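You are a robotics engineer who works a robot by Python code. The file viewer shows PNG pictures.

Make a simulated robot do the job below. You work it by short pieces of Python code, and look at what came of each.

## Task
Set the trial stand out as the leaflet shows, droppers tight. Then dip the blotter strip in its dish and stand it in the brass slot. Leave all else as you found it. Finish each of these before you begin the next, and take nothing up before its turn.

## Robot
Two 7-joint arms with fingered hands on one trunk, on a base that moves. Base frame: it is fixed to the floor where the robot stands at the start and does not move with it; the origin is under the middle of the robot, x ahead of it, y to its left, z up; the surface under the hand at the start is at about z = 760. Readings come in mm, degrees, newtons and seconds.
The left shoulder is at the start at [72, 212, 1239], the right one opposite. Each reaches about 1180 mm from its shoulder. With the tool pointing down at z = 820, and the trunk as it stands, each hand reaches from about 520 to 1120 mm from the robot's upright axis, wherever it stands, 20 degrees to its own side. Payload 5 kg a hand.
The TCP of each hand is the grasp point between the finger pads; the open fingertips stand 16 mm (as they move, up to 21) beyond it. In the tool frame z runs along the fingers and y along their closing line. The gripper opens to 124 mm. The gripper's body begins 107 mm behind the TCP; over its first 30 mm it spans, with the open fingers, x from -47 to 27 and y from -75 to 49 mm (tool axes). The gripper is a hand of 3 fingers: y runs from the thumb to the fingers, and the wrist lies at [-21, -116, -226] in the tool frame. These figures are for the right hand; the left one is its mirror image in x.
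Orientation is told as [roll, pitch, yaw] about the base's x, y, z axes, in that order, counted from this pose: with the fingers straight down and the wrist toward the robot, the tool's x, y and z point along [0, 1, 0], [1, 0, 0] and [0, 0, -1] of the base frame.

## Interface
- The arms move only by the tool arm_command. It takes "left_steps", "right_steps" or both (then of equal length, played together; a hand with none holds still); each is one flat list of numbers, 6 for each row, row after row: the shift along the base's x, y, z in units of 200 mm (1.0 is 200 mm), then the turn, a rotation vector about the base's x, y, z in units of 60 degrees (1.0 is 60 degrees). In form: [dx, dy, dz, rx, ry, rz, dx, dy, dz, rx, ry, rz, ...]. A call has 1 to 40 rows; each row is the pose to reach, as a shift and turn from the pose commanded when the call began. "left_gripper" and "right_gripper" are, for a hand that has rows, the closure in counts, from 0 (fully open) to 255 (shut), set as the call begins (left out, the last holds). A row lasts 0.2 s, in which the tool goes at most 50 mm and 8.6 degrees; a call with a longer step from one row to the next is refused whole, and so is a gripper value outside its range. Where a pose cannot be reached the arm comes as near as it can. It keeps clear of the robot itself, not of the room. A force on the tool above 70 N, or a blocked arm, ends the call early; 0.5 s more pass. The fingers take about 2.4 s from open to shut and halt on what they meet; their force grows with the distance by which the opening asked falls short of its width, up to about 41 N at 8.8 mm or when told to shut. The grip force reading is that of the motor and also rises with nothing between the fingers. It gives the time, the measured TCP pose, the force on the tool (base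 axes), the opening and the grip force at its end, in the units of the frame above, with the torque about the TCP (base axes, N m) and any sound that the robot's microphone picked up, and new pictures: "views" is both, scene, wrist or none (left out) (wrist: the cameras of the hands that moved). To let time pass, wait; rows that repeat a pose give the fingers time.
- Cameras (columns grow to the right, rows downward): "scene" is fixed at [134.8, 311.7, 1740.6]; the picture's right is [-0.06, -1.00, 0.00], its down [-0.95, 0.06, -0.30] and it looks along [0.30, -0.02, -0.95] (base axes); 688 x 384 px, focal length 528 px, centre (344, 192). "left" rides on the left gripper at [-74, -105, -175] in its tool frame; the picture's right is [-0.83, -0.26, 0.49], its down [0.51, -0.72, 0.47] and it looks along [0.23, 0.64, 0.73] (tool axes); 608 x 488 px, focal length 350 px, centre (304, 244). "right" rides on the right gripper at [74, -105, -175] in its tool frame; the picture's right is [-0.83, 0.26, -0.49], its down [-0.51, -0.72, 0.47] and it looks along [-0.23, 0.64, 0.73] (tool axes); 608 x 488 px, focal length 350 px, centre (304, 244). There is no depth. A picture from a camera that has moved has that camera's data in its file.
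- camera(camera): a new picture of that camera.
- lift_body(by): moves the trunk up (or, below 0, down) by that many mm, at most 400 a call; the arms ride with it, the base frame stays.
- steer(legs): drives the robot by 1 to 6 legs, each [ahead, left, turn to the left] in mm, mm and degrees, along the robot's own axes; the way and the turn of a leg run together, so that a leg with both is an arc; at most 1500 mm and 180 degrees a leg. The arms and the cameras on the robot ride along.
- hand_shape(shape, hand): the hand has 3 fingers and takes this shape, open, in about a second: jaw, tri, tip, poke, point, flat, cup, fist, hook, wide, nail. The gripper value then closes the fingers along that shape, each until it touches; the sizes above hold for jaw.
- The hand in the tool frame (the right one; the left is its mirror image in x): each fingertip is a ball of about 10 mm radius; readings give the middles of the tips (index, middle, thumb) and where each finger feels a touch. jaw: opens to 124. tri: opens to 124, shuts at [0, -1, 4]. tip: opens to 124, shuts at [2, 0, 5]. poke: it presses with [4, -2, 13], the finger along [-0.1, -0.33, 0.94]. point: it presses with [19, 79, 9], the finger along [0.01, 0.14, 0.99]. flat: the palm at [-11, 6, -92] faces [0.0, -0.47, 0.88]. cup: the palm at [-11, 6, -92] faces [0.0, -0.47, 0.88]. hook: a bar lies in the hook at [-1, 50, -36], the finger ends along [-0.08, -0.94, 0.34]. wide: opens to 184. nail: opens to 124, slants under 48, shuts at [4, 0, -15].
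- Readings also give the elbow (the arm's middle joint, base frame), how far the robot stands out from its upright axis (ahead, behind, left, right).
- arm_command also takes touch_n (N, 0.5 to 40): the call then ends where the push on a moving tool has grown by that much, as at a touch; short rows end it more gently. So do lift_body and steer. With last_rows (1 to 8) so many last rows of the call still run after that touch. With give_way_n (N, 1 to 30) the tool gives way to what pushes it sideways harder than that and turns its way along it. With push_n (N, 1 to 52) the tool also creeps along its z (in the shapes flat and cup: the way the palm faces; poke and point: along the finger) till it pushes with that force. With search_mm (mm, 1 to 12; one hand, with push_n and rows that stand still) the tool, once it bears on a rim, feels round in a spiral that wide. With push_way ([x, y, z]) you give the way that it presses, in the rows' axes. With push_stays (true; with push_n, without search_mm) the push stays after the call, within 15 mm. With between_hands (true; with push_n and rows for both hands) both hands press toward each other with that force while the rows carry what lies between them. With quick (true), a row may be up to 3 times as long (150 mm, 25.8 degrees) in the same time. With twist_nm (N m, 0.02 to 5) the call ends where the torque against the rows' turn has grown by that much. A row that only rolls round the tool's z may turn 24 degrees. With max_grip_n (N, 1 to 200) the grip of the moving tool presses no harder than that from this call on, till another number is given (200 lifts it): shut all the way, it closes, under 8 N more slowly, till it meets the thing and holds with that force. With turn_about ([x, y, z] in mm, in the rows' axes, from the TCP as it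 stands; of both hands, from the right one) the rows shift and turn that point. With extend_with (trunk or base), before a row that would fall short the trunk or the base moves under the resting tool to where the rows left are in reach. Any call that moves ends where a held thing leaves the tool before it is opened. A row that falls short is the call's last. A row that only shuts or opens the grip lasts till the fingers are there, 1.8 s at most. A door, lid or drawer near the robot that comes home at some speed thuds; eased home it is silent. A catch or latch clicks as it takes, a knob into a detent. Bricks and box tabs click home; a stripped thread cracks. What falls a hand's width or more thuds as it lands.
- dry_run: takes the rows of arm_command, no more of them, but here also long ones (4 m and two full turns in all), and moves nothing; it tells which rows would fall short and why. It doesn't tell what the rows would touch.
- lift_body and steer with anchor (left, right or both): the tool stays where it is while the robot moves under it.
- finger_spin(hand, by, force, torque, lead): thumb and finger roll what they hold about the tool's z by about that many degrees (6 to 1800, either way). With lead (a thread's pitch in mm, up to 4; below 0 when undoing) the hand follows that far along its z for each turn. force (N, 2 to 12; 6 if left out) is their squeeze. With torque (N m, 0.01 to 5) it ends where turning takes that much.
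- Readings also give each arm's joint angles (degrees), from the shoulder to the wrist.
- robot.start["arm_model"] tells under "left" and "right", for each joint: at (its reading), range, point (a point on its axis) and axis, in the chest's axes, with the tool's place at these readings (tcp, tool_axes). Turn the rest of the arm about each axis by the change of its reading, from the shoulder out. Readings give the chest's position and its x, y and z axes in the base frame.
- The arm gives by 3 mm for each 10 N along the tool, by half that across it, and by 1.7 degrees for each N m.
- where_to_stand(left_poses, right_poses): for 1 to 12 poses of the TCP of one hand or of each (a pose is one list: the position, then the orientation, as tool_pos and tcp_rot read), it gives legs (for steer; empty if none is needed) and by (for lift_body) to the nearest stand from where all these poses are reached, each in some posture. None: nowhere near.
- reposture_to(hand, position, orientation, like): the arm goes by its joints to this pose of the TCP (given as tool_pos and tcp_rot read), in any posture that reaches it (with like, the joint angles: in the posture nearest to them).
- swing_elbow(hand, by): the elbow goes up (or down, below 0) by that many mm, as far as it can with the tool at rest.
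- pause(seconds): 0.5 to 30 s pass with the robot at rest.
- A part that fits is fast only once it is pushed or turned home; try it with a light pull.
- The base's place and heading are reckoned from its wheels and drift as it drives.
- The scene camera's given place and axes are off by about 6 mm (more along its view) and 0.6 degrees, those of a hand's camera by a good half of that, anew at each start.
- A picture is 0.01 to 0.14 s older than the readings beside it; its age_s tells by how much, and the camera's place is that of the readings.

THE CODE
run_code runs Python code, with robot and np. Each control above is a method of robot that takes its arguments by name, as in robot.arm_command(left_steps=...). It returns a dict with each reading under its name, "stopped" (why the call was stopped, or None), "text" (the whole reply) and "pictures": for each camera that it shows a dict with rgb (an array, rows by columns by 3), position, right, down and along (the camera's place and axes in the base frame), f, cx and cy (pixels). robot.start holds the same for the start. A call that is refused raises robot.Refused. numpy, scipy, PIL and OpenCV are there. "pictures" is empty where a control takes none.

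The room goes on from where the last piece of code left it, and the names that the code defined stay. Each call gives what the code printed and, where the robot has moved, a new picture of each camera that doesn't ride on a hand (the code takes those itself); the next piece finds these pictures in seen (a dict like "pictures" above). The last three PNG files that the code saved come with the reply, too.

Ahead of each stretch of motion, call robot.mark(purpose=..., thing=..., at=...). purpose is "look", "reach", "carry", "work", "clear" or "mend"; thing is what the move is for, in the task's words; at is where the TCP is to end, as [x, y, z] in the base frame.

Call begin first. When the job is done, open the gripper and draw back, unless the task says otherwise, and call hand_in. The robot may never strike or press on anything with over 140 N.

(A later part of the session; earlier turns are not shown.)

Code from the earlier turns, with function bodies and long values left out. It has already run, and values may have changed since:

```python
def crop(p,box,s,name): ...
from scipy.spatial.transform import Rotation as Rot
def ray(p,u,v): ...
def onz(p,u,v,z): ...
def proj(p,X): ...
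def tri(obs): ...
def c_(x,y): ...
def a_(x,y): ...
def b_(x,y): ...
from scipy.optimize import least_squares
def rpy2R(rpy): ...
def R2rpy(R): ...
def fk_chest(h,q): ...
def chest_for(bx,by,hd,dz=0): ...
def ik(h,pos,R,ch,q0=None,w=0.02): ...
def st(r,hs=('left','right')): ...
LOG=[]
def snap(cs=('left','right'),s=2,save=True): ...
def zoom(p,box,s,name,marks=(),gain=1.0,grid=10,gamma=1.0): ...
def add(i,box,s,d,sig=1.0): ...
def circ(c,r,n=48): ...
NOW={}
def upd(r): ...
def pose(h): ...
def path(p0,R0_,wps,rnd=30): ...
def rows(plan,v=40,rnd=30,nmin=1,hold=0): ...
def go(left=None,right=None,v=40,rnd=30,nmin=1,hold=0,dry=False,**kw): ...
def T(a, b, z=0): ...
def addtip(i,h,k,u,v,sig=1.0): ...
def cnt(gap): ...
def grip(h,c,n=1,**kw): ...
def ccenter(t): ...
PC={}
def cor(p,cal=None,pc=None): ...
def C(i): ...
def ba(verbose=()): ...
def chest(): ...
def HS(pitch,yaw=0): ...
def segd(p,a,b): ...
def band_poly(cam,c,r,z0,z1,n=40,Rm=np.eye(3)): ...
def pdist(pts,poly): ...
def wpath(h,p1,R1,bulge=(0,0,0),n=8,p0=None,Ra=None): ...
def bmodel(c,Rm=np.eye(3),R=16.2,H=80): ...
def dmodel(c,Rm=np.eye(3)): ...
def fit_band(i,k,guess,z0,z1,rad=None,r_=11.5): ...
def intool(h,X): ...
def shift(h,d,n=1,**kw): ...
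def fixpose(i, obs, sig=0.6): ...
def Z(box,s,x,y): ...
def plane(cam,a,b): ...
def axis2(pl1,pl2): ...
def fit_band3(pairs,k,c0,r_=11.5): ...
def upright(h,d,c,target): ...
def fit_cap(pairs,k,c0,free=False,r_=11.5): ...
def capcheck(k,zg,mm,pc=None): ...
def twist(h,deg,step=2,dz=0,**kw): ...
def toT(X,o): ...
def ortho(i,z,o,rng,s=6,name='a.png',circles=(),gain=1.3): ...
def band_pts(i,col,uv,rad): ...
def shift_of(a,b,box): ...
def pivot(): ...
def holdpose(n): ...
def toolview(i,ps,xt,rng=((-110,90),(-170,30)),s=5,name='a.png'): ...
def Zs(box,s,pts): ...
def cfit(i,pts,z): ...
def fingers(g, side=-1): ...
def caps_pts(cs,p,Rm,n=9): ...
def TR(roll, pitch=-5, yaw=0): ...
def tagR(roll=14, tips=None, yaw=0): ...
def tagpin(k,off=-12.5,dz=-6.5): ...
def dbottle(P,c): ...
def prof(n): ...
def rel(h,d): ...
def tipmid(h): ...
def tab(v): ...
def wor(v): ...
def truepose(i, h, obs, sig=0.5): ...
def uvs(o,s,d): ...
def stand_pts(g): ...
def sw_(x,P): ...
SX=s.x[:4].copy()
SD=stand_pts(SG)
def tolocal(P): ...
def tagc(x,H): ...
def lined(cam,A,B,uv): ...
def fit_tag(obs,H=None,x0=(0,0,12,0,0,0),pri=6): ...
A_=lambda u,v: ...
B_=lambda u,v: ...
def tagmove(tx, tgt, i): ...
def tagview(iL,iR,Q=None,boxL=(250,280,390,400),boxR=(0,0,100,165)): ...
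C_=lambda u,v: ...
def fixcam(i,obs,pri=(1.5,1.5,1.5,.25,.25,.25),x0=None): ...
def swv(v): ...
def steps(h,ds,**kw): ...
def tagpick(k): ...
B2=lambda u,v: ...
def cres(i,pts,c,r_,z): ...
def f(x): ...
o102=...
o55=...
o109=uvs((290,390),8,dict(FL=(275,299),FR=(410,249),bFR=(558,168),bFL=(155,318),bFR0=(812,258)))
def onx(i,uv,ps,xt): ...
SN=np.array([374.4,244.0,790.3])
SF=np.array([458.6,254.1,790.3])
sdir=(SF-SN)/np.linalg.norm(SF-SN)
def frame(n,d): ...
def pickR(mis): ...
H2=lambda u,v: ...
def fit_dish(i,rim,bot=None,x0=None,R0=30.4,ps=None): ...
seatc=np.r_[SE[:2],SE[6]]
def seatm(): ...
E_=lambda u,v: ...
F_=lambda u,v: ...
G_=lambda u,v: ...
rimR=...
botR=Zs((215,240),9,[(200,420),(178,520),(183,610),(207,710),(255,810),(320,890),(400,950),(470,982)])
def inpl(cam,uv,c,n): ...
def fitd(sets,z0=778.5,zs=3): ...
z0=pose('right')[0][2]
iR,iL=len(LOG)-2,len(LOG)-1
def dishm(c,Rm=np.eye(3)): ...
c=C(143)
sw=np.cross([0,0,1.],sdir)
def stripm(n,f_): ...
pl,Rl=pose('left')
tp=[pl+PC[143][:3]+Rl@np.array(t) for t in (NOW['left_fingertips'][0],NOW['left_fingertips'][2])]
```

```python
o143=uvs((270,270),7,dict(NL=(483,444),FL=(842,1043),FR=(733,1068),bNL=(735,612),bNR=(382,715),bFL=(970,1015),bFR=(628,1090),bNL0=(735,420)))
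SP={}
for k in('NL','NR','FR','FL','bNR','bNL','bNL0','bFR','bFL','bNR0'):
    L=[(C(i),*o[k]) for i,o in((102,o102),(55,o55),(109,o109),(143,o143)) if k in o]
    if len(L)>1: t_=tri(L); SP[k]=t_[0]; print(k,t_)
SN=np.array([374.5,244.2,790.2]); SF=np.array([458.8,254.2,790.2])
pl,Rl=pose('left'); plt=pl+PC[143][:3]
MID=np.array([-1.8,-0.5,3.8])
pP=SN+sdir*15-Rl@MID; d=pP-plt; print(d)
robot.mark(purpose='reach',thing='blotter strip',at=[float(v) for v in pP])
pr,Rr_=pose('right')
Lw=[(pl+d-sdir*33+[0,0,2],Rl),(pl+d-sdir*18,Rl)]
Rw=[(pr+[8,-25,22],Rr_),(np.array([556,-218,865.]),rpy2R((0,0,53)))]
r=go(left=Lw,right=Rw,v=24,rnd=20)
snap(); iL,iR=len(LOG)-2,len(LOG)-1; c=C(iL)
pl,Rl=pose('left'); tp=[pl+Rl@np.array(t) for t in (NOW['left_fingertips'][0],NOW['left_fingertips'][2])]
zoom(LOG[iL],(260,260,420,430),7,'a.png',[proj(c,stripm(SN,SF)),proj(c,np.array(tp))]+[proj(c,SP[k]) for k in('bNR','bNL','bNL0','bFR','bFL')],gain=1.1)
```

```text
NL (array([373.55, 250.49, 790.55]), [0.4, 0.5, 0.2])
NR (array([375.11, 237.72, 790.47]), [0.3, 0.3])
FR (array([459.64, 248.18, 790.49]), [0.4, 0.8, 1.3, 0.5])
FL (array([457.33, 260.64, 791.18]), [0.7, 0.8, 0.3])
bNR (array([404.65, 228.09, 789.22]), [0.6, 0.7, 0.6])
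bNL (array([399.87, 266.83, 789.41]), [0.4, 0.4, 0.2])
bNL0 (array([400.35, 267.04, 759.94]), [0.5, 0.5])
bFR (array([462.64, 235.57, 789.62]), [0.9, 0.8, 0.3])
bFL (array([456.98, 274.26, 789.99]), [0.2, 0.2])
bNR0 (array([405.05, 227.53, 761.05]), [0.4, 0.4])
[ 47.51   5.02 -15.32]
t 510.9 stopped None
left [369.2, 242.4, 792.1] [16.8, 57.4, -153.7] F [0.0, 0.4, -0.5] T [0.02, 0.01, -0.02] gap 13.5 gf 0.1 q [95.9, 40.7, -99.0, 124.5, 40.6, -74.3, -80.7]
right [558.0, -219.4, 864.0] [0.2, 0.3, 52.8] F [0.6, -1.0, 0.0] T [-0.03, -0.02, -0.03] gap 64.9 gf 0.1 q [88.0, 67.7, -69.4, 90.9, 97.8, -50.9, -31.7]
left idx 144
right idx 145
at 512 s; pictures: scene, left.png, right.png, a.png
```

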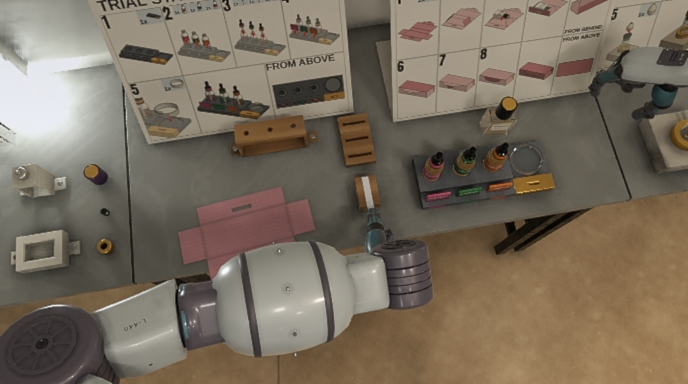

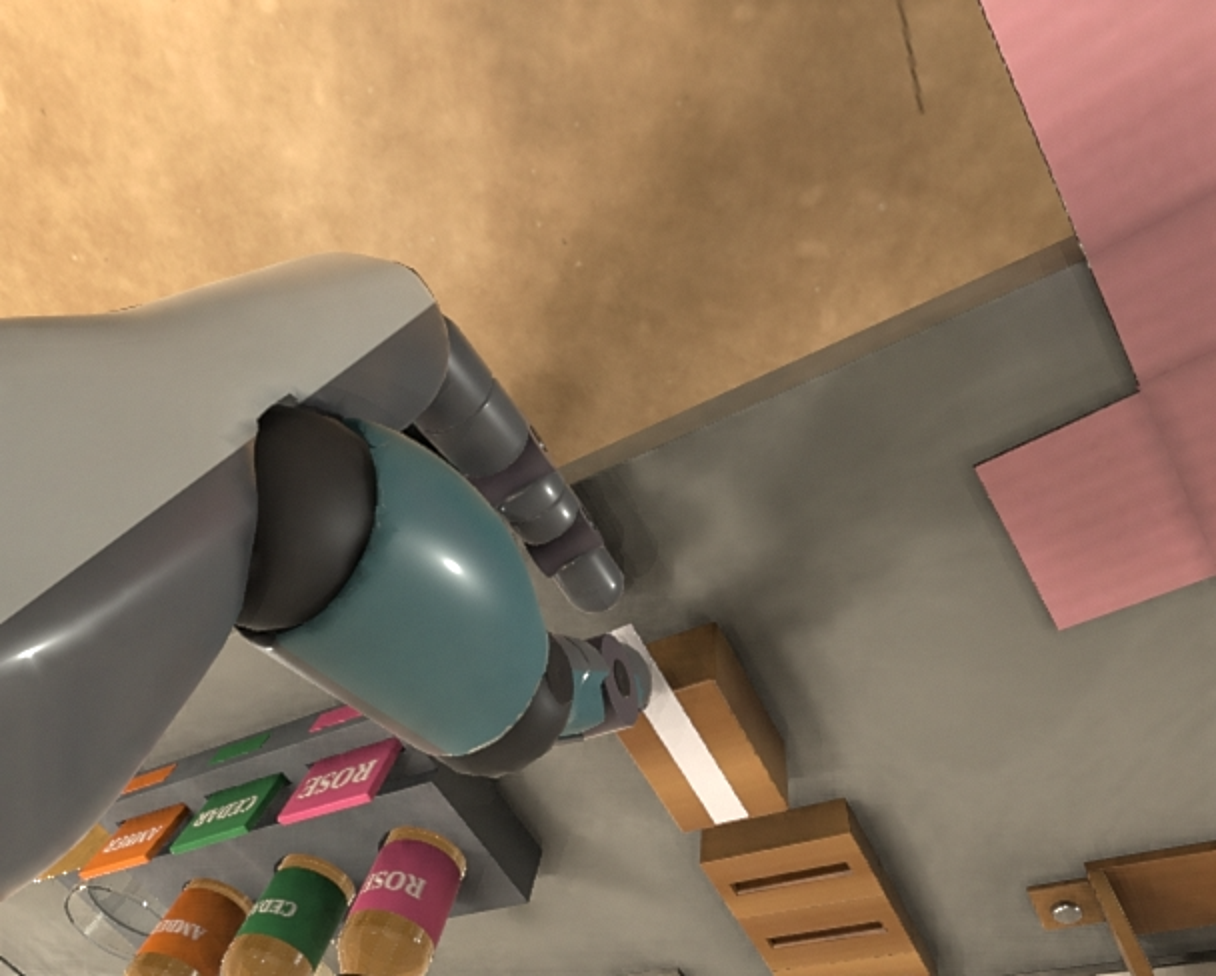

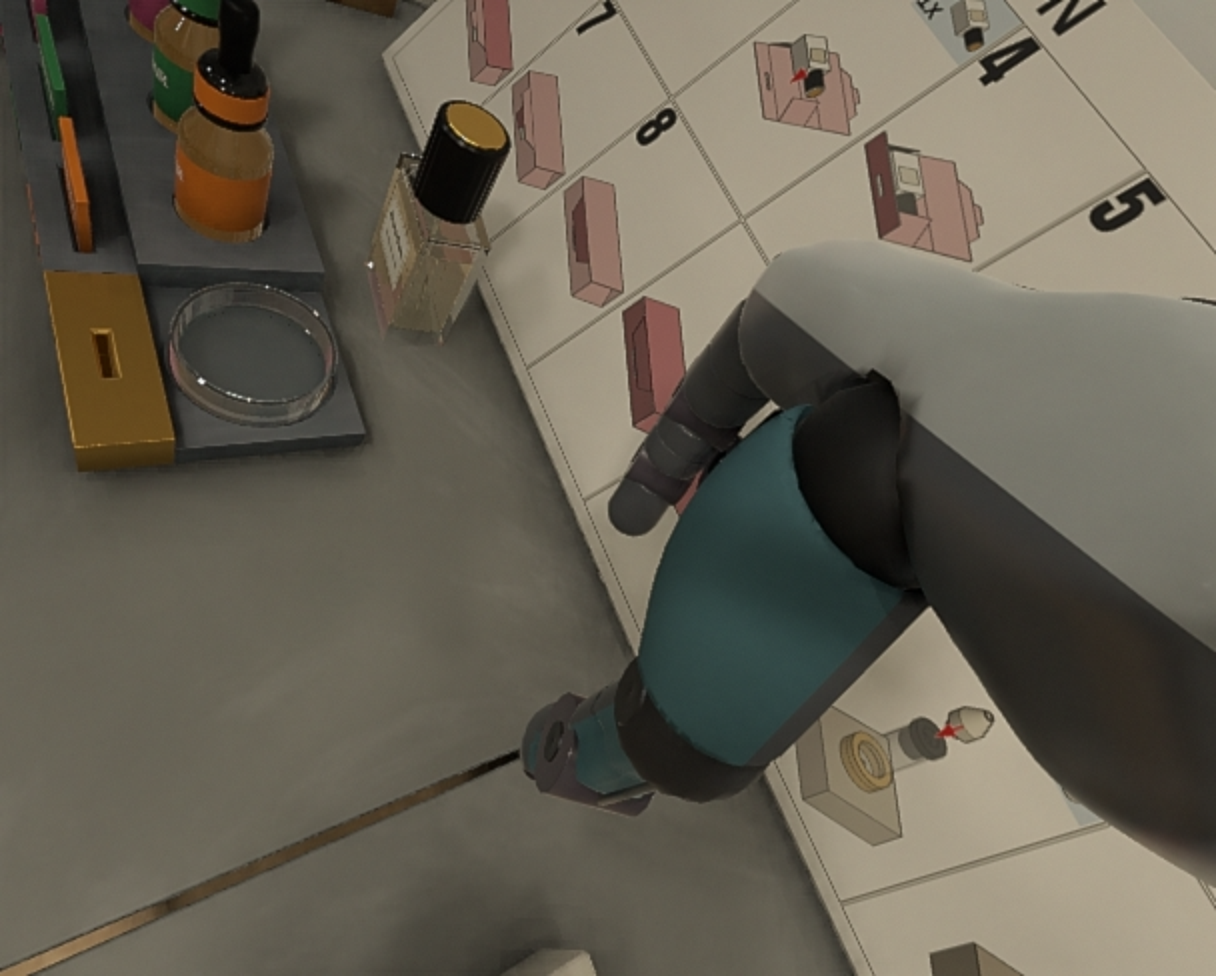

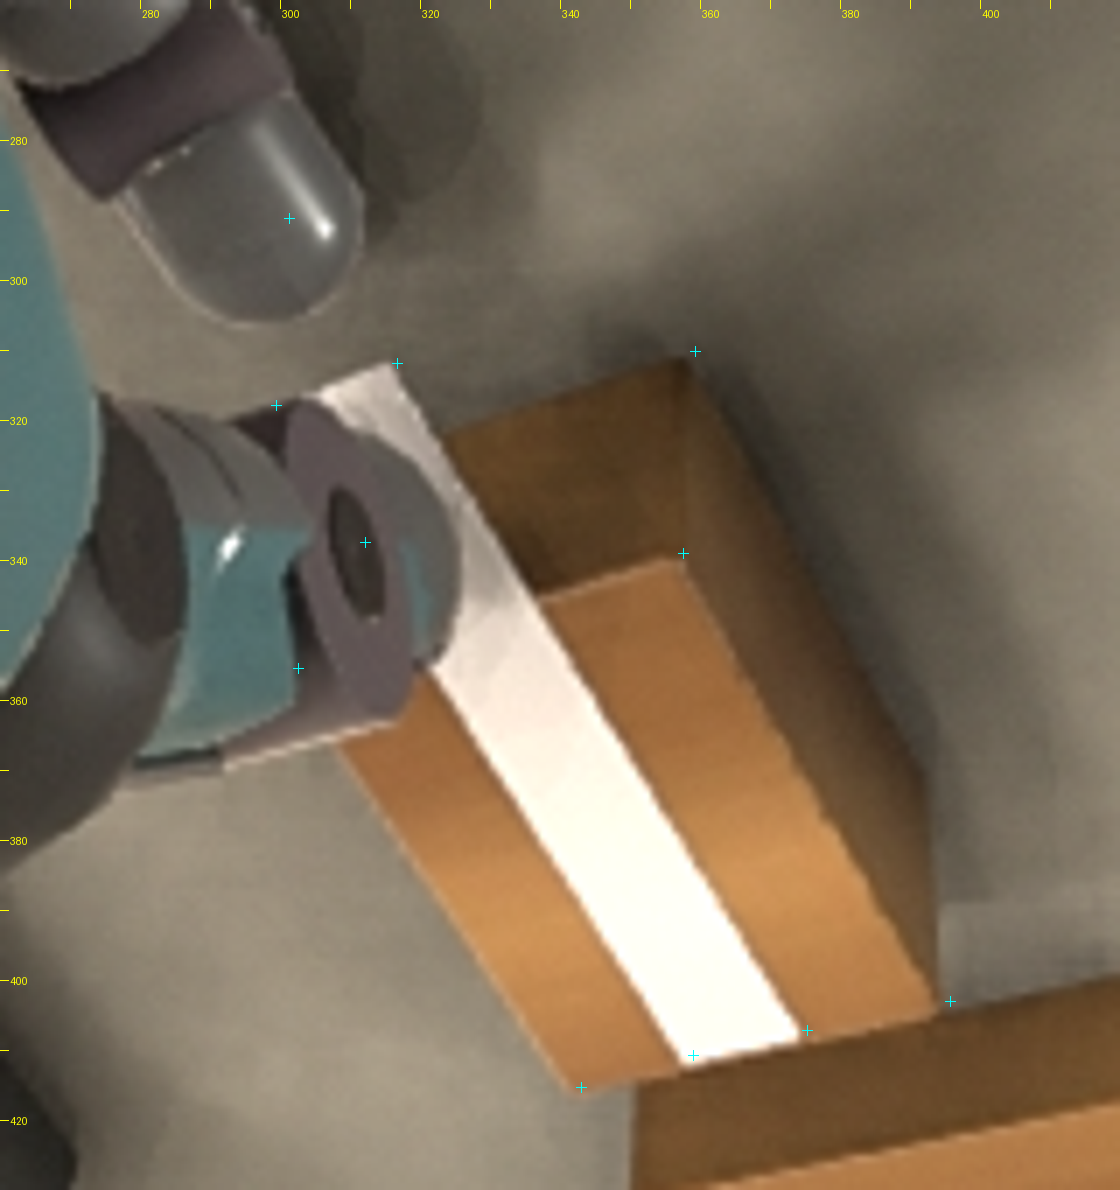

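```python
prs={98:((582.5,257.1,825.6),(13.9,-4.7,9.8)),100:((580.5,259.1,798.4),(13.8,-4.7,9.8)),101:((583.0,255.8,799.5),(13.9,-4.7,9.9)),102:((415.5,46.6,831.2),(14,-4.6,9.9)),104:((419.8,46.1,817.6),(14.2,-9.9,14.6)),109:((513.2,251.5,826.8),(14.6,-10.1,14.6)),110:((509.9,249.7,799.6),(14.6,-10.1,14.6)),112:((423.1,-15.3,822.3),(14.7,-10.2,14.5)),114:((427.1,-9.8,814),(15.6,-9.5,12.3)),119:((546.7,255.7,821.7),(15.4,-9.5,13.3)),121:((412.5,106.1,820.7),(15.5,-9.5,13.3)),123:((414.5,105.5,817.8),(15.9,-11.5,16.8)),129:((339.4,238.6,808),(17,57.5,-153.6)),144:((369.2,242.4,792.1),(16.8,57.4,-153.7))}
ms=[];Rs=[]
for i,(p_,rp) in prs.items():
    c=cor(LOG[i]); R_=rpy2R(rp); ms.append(R_.T@(c['position']-p_)); Rs.append(R_.T@np.c_[c['right'],c['down'],c['along']])
ms=np.array(ms); print(ms, ms.mean(0))
CM=ms.mean(0); CR=Rot.from_matrix(Rs).mean().as_matrix()
def toolof(i):
    c=C(i); R_=np.c_[c['right'],c['down'],c['along']]@CR.T; return c['position']-R_@CM,R_
o144=uvs((260,260),7,dict(NL=(390,361),FL=(801,1041),FR=(683,1068),bNL=(680,556),bFL=(940,1016),bFR=(572,1096),bNL0=(688,356)))
fixpose(144,[(SP[k],v) for k,v in o144.items()]+[(sw_(SX,np.array([88,93,6.8])),H2(529,900))][:0],sig=.5)
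pt,Rq=toolof(144); print(pt,R2rpy(Rq))
for j in(0,2):
    t_=pt+Rq@np.array(NOW['left_fingertips'][j])-SN; print('tip along/side/up',t_@sdir,t_@sw,t_[2],proj(C(144),pt+Rq@np.array(NOW['left_fingertips'][j])))
```

```text
[[ -71.72 -105.89 -169.26]
 [ -74.01 -104.37 -170.21]
 [ -71.99 -104.1  -170.  ]
 [ -71.62 -105.38 -168.87]
 [ -72.56 -105.54 -168.34]
 [ -72.33 -106.75 -168.76]
 [ -70.81 -107.   -168.94]
 [ -71.71 -105.12 -168.95]
 [ -70.89 -104.15 -169.96]
 [ -72.92 -104.86 -168.33]
 [ -71.23 -105.46 -169.01]
 [ -72.99 -104.48 -169.61]
 [ -70.5  -104.79 -168.39]
 [ -69.32 -105.   -169.75]] [ -71.76 -105.21 -169.17]
144 [0.58, 0.49, -0.82, -0.01, 0.28, 0.17] [ 0.1  0.6  0.1  0.   0.1 -0.1 -0.8  0.2  0.3 -0.8 -0.  -0.1  0.1 -0.1]
[369.66 240.12 791.92] [  16.74   57.08 -153.58]
tip along/side/up -9.498669474507858 -4.380771013908695 -13.6257616685823 [297.03 292.51]
tip along/side/up 6.027916578548629 -0.08598863284943625 14.330811258662834 [307.59 338.89]
at 512 s; pictures: none, as the robot has not moved
```

```python
r=steps('left',[sdir*a+sw*1.4+[0,0,-0.2] for a in(2,5.5,9.5,13.5,16.2)],touch_n=2.5)
snap(['left'],save=False); iL=len(LOG)-1; c=C(iL)
zoom(LOG[iL],(250,250,410,420),7,'a.png',[proj(c,SP[k]) for k in('NL','NR','FL','FR','bNR','bNL','bNL0','bFR','bFL')],gain=1.1)
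```

```text
t 515.8 stopped None
left [384.2, 243.6, 792.5] [16.9, 57.4, -153.7] F [-0.3, -0.8, -0.2] T [0.04, -0.02, -0.02] gap 13.5 gf 0.0 q [96.3, 40.6, -98.6, 122.6, 41.7, -73.1, -82.3]
[[-1.9, 15.2, 4.4], [12.7, -3.4, -57.2], [-0.3, -17.0, 3.1]] None []
left idx 146
at 516 s; pictures: scene, a.png
```

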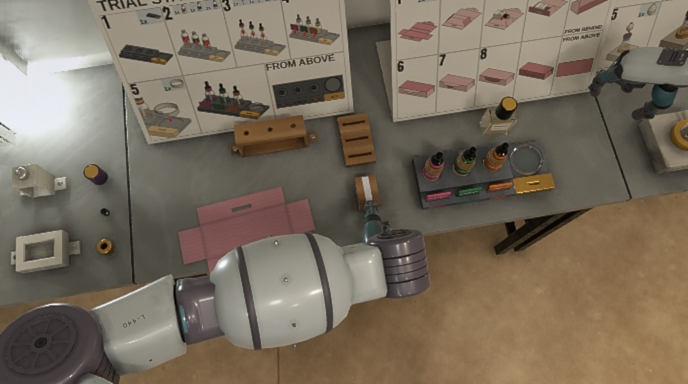

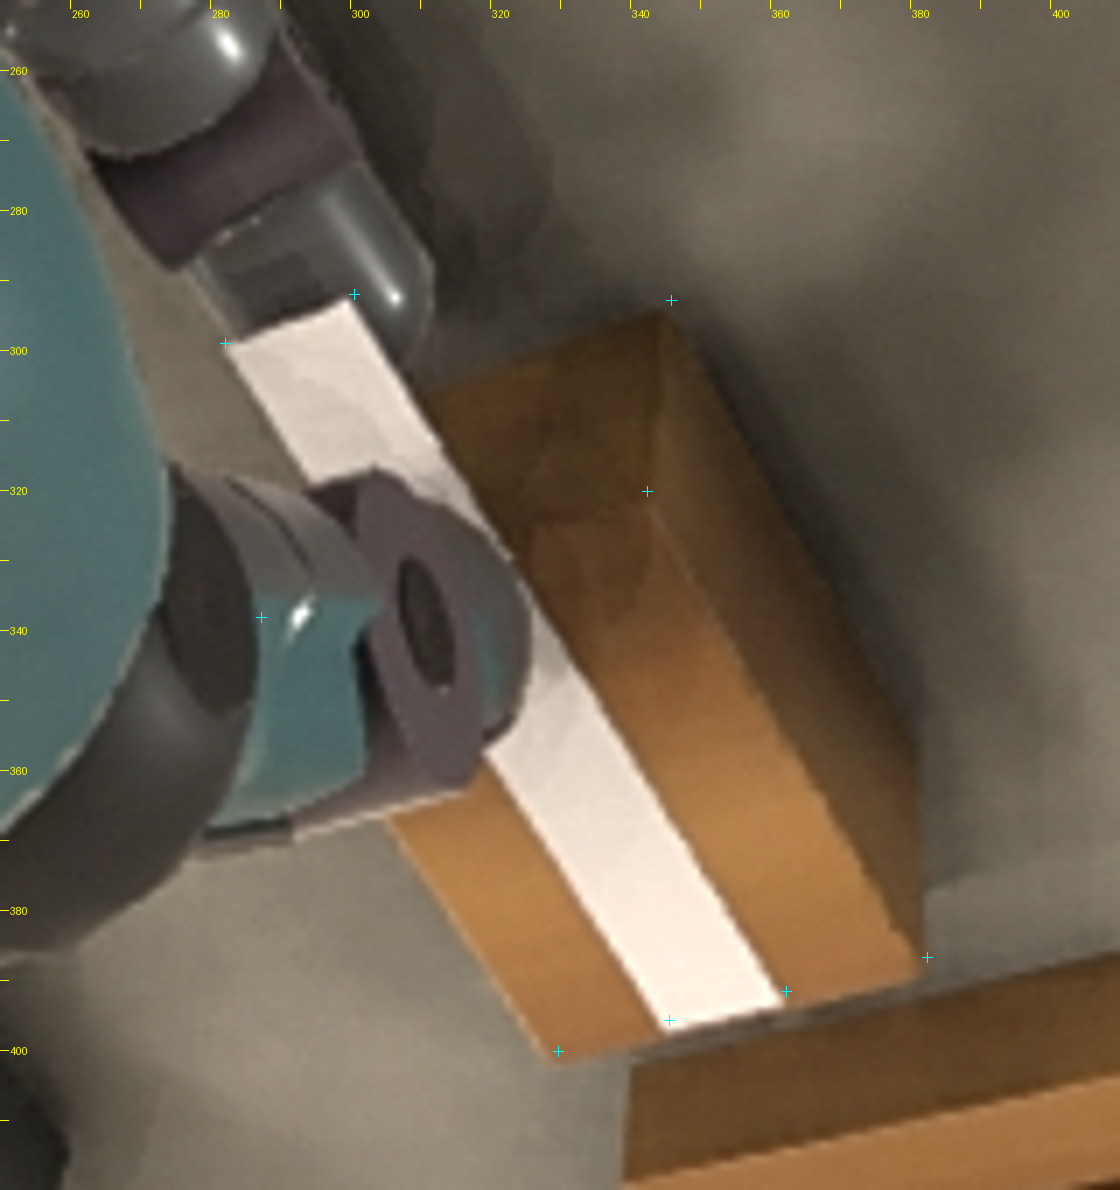

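```python
o146=uvs((250,250),7,dict(NL=(350,297),NR=(226,347),FL=(785,1004),FR=(666,1033),bNL=(646,499),bFL=(921,972),bFR=(553,1067),bNL0=(664,306)))
fixpose(146,[(SP[k],v) for k,v in o146.items()],sig=.5)
pt,Rq=toolof(146)
for t in (NOW['left_fingertips'][0],NOW['left_fingertips'][2],(-3.5,8.5,4.6),(-0.6,-9.5,3)):
    t_=pt+Rq@np.array(t)-SN; print('tip along/side/up',round(t_@sdir,1),round(t_@sw,1),round(t_[2],1))
mid=pt+Rq@MID-SN; d=-sw*(mid@sw)*0.8+sdir*np.clip(14.5-mid@sdir,-2,2)+np.array([0,0,0.5-mid[2]]); print(d)
if np.linalg.norm(d)<1.2: d=d*0
r=steps('left',[d]*4,left_gripper=255,max_grip_n=6)
snap(['left'],save=False); iL=len(LOG)-1; c=C(iL)
zoom(LOG[iL],(250,250,410,420),7,'a.png',[proj(c,SP[k]) for k in('NL','NR','FL','FR','bNR','bNL','bNL0','bFR','bFL')],gain=1.1)
```

```text
146 [0.25, 0.09, -1.17, 0.04, 0.32, 0.11] [ 0.1  0.4 -0.8  0.2 -0.2 -0.1 -0.1 -0.1 -0.3  0.   0.6 -0.3  0.1 -0.5  0.8  0.2]
tip along/side/up 6.2 -2.4 -13.8
tip along/side/up 21.7 1.9 14.2
tip along/side/up 9.7 0.4 -8.5
tip along/side/up 17.8 0.8 7.9
[ 0.8  -0.21  0.77]
t 520.0 stopped None
left [383.9, 243.7, 792.9] [17.0, 57.4, -153.5] F [-0.4, 0.0, 0.6] T [0.05, -0.04, 0.02] gap 0.0 gf 6.1 q [96.3, 40.6, -98.6, 122.7, 41.7, -73.2, -82.3]
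[[-3.9, 6.1, 6.0], [11.8, -4.3, -64.1], [-0.1, -11.0, 5.0]] None []
left idx 147
at 520 s; pictures: scene, a.png
```

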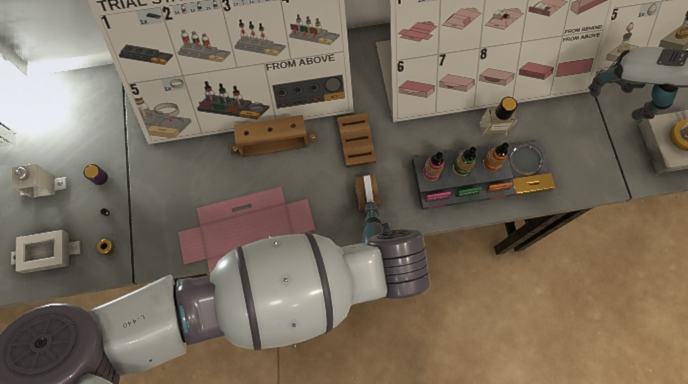

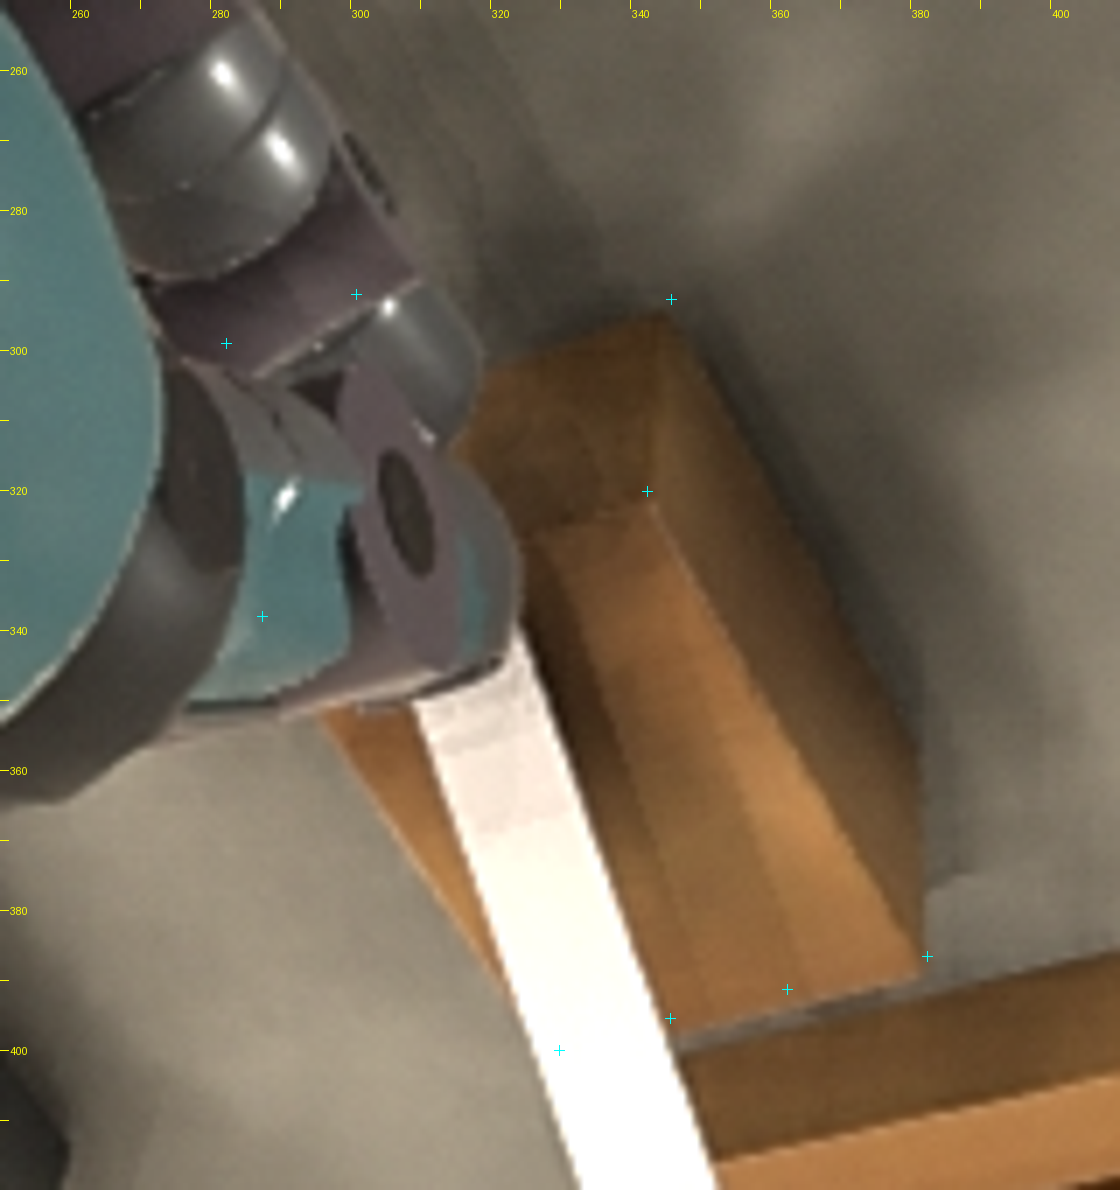

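```python
r=robot.pause(seconds=0.5); upd(r); st(r,('left',)); print(r['left_fingertips'],r.get('left_touch'))
snap(['left','scene']); 
zoom(LOG[-2],(240,270,420,488),6,'left.png',gain=1.0)
zoom(LOG[-1],(335,150,405,240),11,'scene.png',gain=1.3)
zoom(LOG[134],(335,150,405,240),11,'a.png',gain=1.3)
```

```text
t 523.1 stopped None
left [383.9, 243.7, 792.9] [17.0, 57.4, -153.5] F [-0.2, -0.5, -0.1] T [0.02, 0.02, -0.03] gap 0.0 gf 5.9 q [96.3, 40.6, -98.6, 122.7, 41.7, -73.2, -82.3]
[[-4.3, 7.3, 6.2], [12.5, -2.9, -70.7], [-0.1, -11.0, 5.0]] None
left idx 148
scene idx 149
at 524 s; pictures: scene, left.png, scene.png, a.png
```

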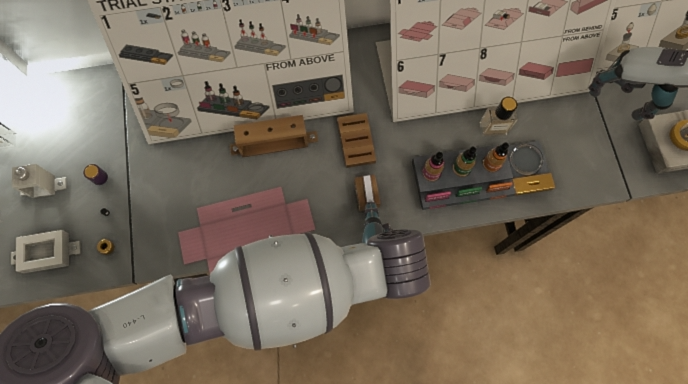

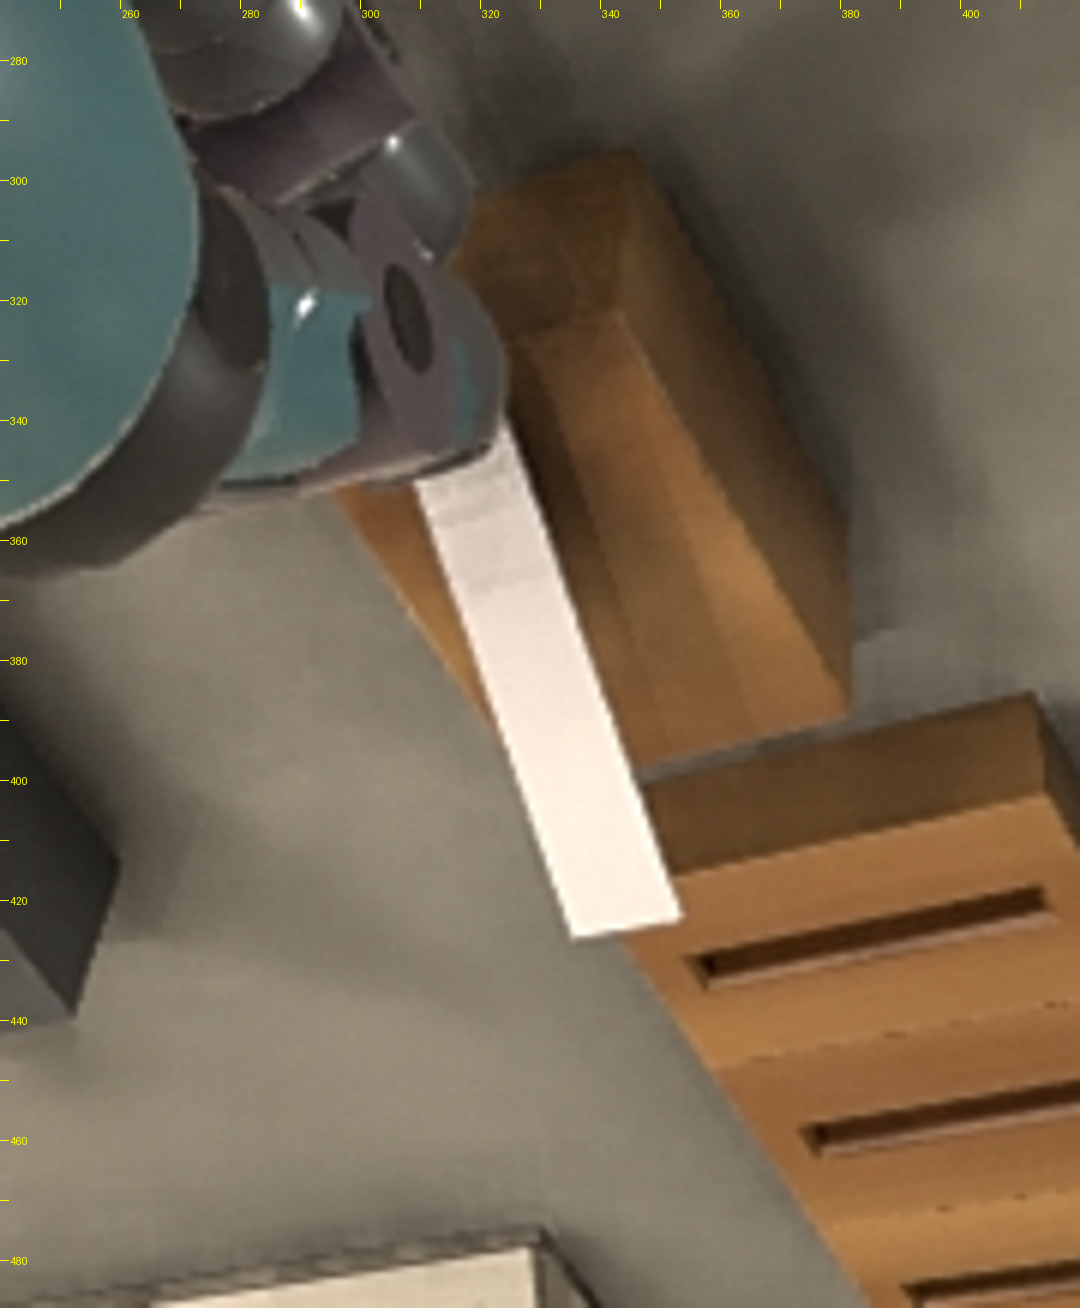

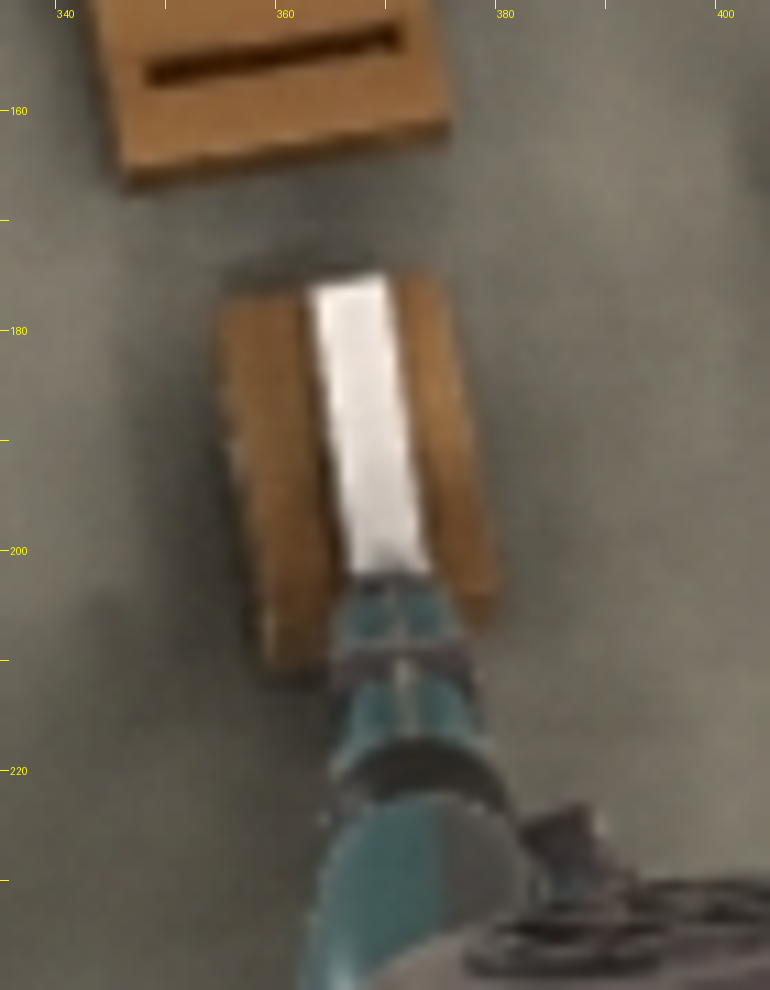

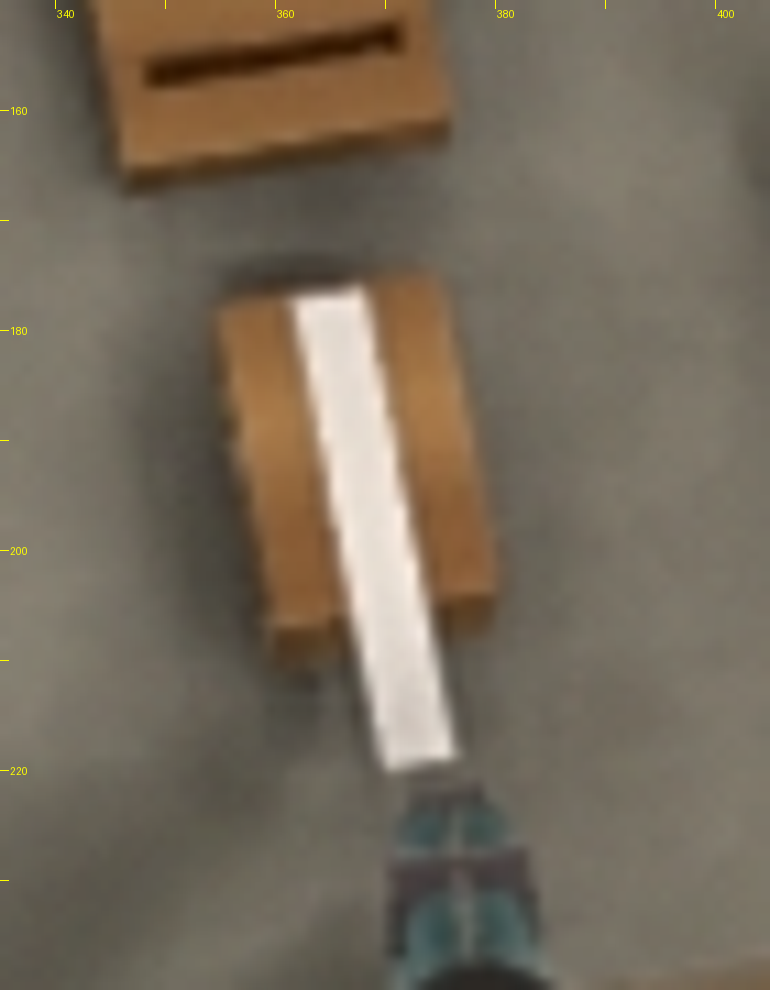

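```python
L_=lambda u,v:Zs((240,270),6,[(u,v)])[0]; S_=lambda u,v:Zs((335,150),11,[(u,v)])[0]
fixpose(148,[(SP['bNL'],L_(620,311)),(SP['bFL'],L_(852,716)),(SP['bNL0'],L_(634,146)),(wor([519.4,175.3,774.5]),L_(618,935)+[-1,-3])][:3],sig=.5)
print(PC[146]); PC[148]=PC[146]
cs=C(149)
E={}
for k,uvL,uvS,uvS0 in(('FL',L_(685,917),S_(311,286),S_(292,297)),('FR',L_(570,941),S_(386,273),S_(366,286))):
    uv=proj(cs,SP[k])+uvS-uvS0; t_=tri([(C(148),*uvL),(cs,*uv)]); E[k]=t_[0]; v=t_[0]-SN; print(k,t_,round(v@sdir,1),round(v@sw,1),round(v[2],1))
def smodel(x,Lg=85.0,Wd=12.2):
    Rq=np.c_[sdir,sw,[0,0,1]]@Rot.from_euler('ZYX',x[3:6],degrees=True).as_matrix(); o=SN+np.c_[sdir,sw,[0,0,1]]@x[:3]
    return {a+b:o+Rq@np.array([u,v,0]) for a,u in(('N',0),('F',Lg)) for b,v in(('L',Wd/2),('R',-Wd/2))}
def f(x):
    Q=smodel(x); res=[(proj(C(148),Q['FL'])-L_(685,917))/.4,(proj(C(148),Q['FR'])-L_(570,941))/.4]
    res+=[[lined(C(148),Q['NL'],Q['FL'],L_(510,422))/.4,lined(C(148),Q['NR'],Q['FR'],L_(415,486))/.4]]
    off=proj(cs,SP['FL'])-S_(292,297)
    res+=[(proj(cs,Q['FL'])-S_(311,286)-off)/.3,(proj(cs,Q['FR'])-S_(386,273)-(proj(cs,SP['FR'])-S_(366,286)))/.3,[lined(cs,Q['NL'],Q['FL'],S_(350,570)+off)/.3,lined(cs,Q['NR'],Q['FR'],S_(430,560)+off)/.3]]
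    return np.concatenate(res)
s=least_squares(f,[0,0,-3,0,-15,0]); print(s.x,np.sqrt(np.diag(np.linalg.inv(s.jac.T@s.jac))),s.fun)
pt,Rq=toolof(148)
for j in(0,2):
    t_=pt+Rq@np.array(NOW['left_fingertips'][j])-SN; print('tip along/side/up',round(t_@sdir,1),round(t_@sw,1),round(t_[2],1))
```

```text
148 [-0.38, 0.17, -1.02, -0.0, 0.07, 0.11] [-0.9  0.2  0.4 -0.7  0.2  0.1]
[ 0.25  0.09 -1.17  0.04  0.32  0.11]
FL (array([449.83, 258.8 , 818.44]), [0.0, 0.0]) 76.5 5.5 28.2
FR (array([452.32, 246.27, 817.73]), [0.2, 0.2]) 77.5 -7.2 27.5
[  3.61  -1.42 -15.02   0.42 -30.3   -1.32] [1.04 0.81 1.8  0.71 1.53 2.46] [-0.37 -0.27  0.55  0.34 -0.07  0.03  0.29 -0.64  0.14  0.85 -1.4   1.58]
tip along/side/up 11.3 1.5 -8.1
tip along/side/up 20.0 0.7 8.5
at 524 s; pictures: none, as the robot has not moved
```

```python
robot.mark(purpose='carry',thing='blotter strip',at=[484.0,-66.0,870.0])
r=steps('left',[(0,0,z) for z in(1.5,4.5,8.5,12)])
snap(['left','scene'],save=False); 
zoom(LOG[-2],(240,250,420,468),6,'a.png',gain=1.0)
zoom(LOG[-1],(335,150,405,240),11,'b.png',gain=1.3)
```

```text
t 525.7 stopped None
left [383.6, 244.5, 804.9] [16.9, 57.3, -153.6] F [0.2, 0.5, 0.3] T [-0.01, 0.04, -0.04] gap 0.0 gf 6.2 q [97.1, 40.8, -98.0, 123.5, 42.8, -74.0, -82.4]
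[[-4.3, 7.3, 6.2], [12.5, -2.9, -70.7], [-0.1, -11.0, 5.0]] None []
left idx 150
scene idx 151
at 526 s; pictures: scene, a.png, b.png
```

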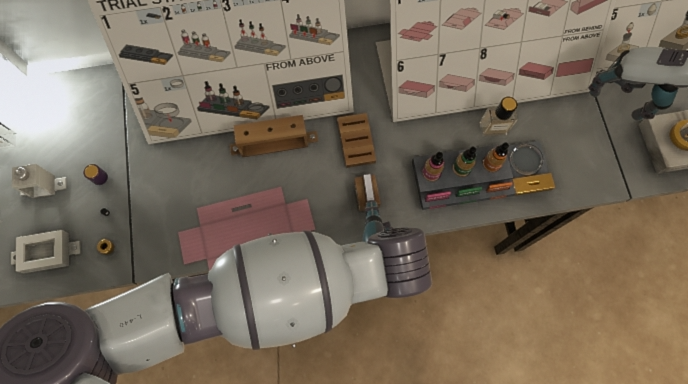

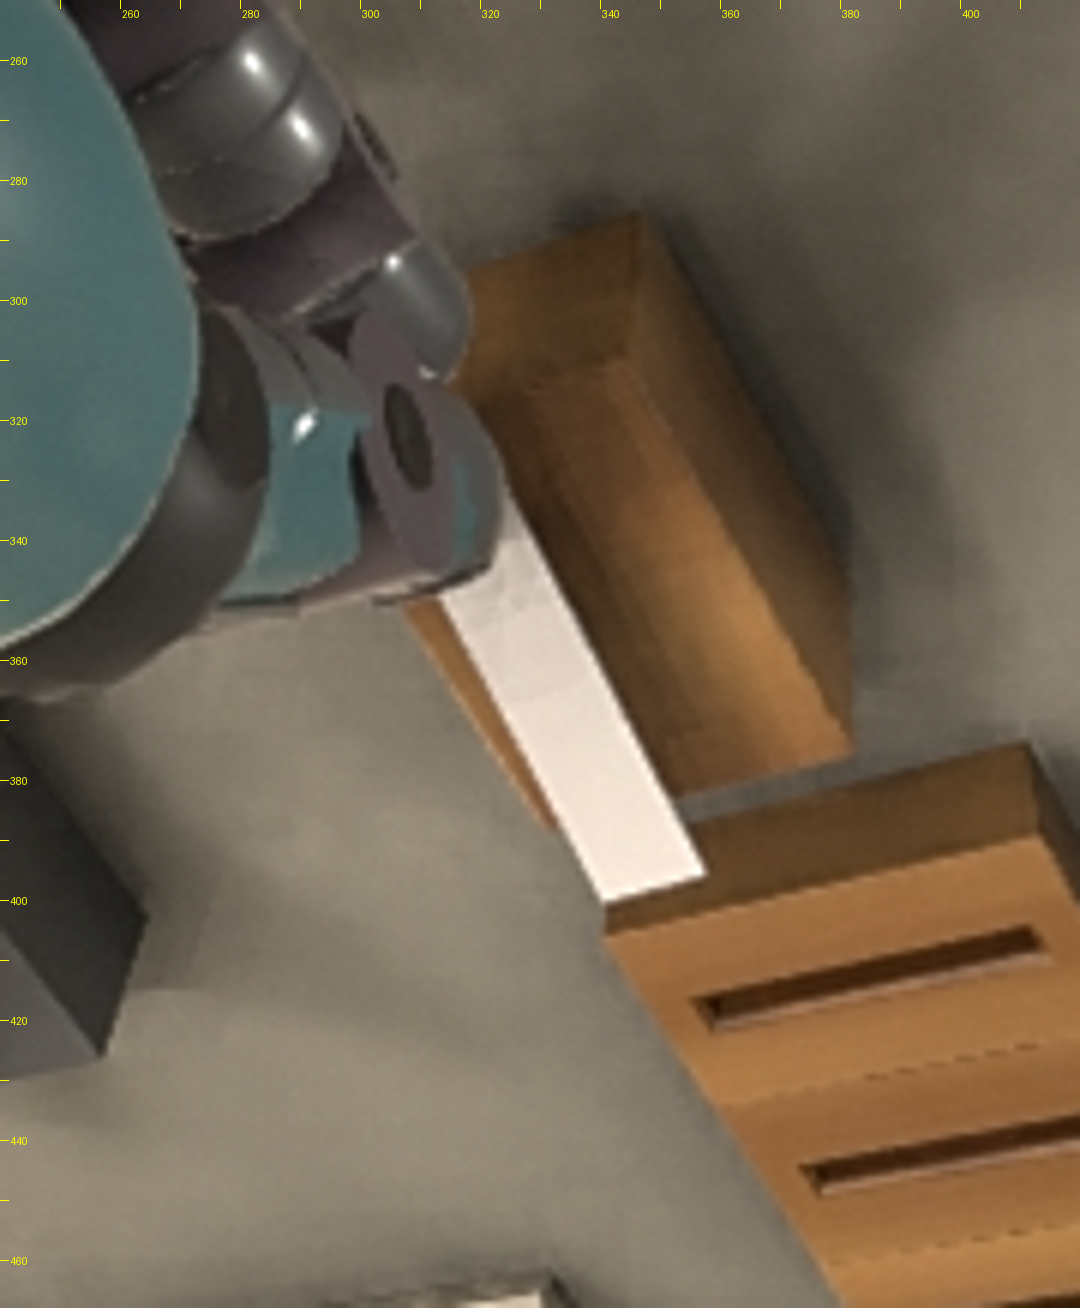

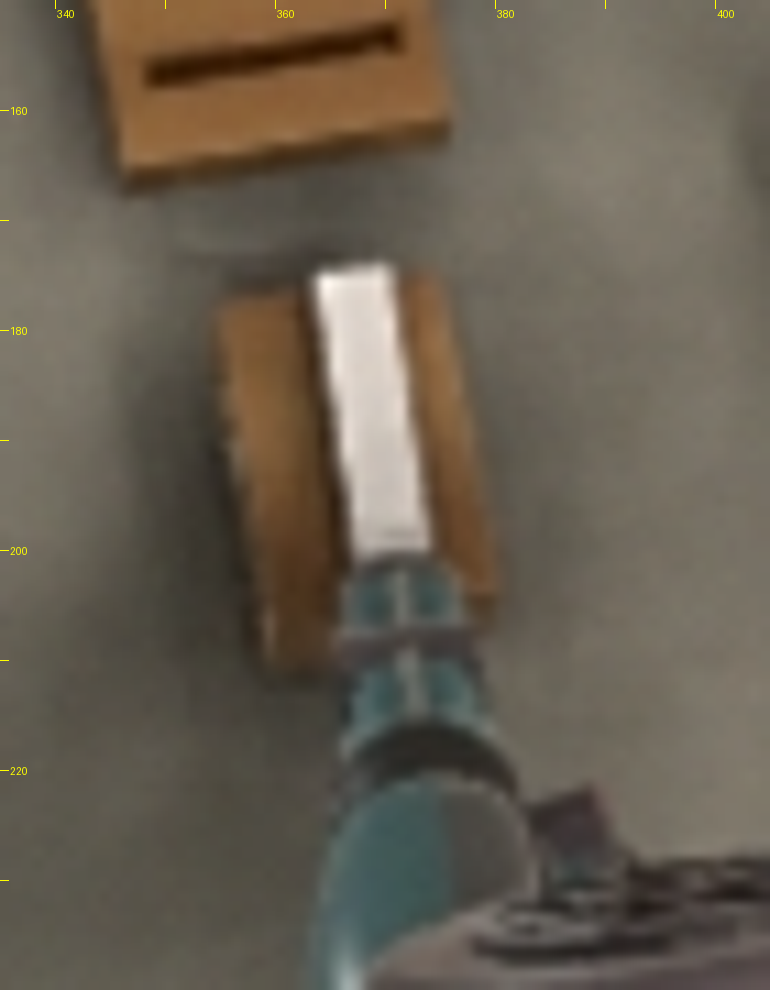

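```python
L_=lambda u,v:Zs((240,250),6,[(u,v)])[0]
fixpose(150,[(SP['bNL'],L_(626,355)),(SP['bFL'],L_(856,753)),(SP['bNL0'],L_(641,209))],sig=.5)
cs=C(151)
def f(x):
    Q=smodel(x); c=C(150); res=[(proj(c,Q['FL'])-L_(708,874))/.4,(proj(c,Q['FR'])-L_(603,902))/.4]
    res+=[[lined(c,Q['NL'],Q['FL'],L_(508,492))/.4,lined(c,Q['NR'],Q['FR'],L_(440,597))/.4]]
    off=proj(cs,SP['FL'])-S_(292,297)
    res+=[(proj(cs,Q['FL'])-S_(314,272)-off)/.3,(proj(cs,Q['FR'])-S_(390,262)-(proj(cs,SP['FR'])-S_(366,286)))/.3,[lined(cs,Q['NL'],Q['FL'],S_(355,550)+off)/.3,lined(cs,Q['NR'],Q['FR'],S_(432,545)+off)/.3]]
    return np.concatenate(res)
s=least_squares(f,[0,0,-3,0,-15,0]); print(s.x,np.sqrt(np.diag(np.linalg.inv(s.jac.T@s.jac))),s.fun)
Q=smodel(s.x); print({k:(round((v-SN)@sdir,1),round((v-SN)@sw,1),round((v-SN)[2],1)) for k,v in Q.items()})
pt,Rq=toolof(150)
for j in(0,2):
    t_=pt+Rq@np.array(NOW['left_fingertips'][j])-SN; print('tip along/side/up',round(t_@sdir,1),round(t_@sw,1),round(t_[2],1))
print({k:Rq.T@(v-pt) for k,v in Q.items()})
zoom(LOG[150],(270,280,370,410),10,'a.png',[proj(C(150),v) for v in Q.values()],gain=1.6,gamma=.8)
print(NOW['text'])
```

```text
150 [0.27, 0.28, -0.14, 0.03, 0.05, 0.01] [-0.2  0.8 -0.  -0.3  0.4 -0.2]
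[-0.49 -0.68  5.31 -1.78 -5.35 -4.32] [0.49 0.84 2.   0.64 1.51 2.09] [-0.43 -0.02  0.48  0.06  0.07 -0.09  0.36 -0.41 -0.33  0.52 -0.83  0.82]
{'NL': (np.float64(-0.3), np.float64(5.4), np.float64(4.9)), 'NR': (np.float64(-0.7), np.float64(-6.8), np.float64(5.8)), 'FL': (np.float64(84.3), np.float64(2.8), np.float64(12.8)), 'FR': (np.float64(83.9), np.float64(-9.4), np.float64(13.7))}
tip along/side/up 11.8 0.7 1.9
tip along/side/up 20.5 -0.2 18.6
{'NL': array([-9.58, 10.13, -5.67]), 'NR': array([ 2.48, 11.77, -6.51]), 'FL': array([  1.86, -39.11,  62.66]), 'FR': array([ 13.92, -37.46,  61.83])}
clock: 525.7
left_tool_pos: [383.6, 244.5, 804.9]
left_tcp_rot: [16.9, 57.3, -153.6]
left_wrist_force: [0.2, 0.5, 0.3]
left_torque: [-0.01, 0.04, -0.04]
left_finger_gap: 0.0
left_finger_force: 6.2
left_shape: tip
left_fingertips: [[-4.3, 7.3, 6.2], [12.5, -2.9, -70.7], [-0.1, -11.0, 5.0]]
left_joint angles: [97.1, 40.8, -98.0, 123.5, 42.8, -74.0, -82.4]
left_elbow: [137.9, 647.0, 1100.5]
right_tool_pos: [557.9, -219.3, 864.1]
right_tcp_rot: [0.1, 0.3, 52.8]
right_wrist_force: [0.6, -0.5, -0.6]
right_torque: [-0.03, 0.01, 0.0]
right_finger_gap: 64.9
right_finger_force: 0.1
right_shape: tip
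right_fingertips: [[-0.6, 41.7, 5.2], [-13.4, -5.0, -57.2], [-0.4, -42.6, 2.6]]
right_joint angles: [88.0, 67.7, -69.5, 90.9, 97.6, -50.9, -31.6]
right_elbow: [102.4, -501.7, 1148.8]
left joints allow a turn about the tool's z of: [120.0, -150.0]
trunk travel left (down, up): [-433.0, 130.0]
robot x, y, heading: [-233.4, 103.5, 6.7]
stands out: [804.0, 260.0, 578.0, 723.0]
chest position: [-180.3, 110.6, 1248.5]
chest axes: [[0.8837, 0.1047, -0.4562], [-0.1177, 0.9931, 0.0], [0.453, 0.0537, 0.8899]]
at 526 s; pictures: a.png
```

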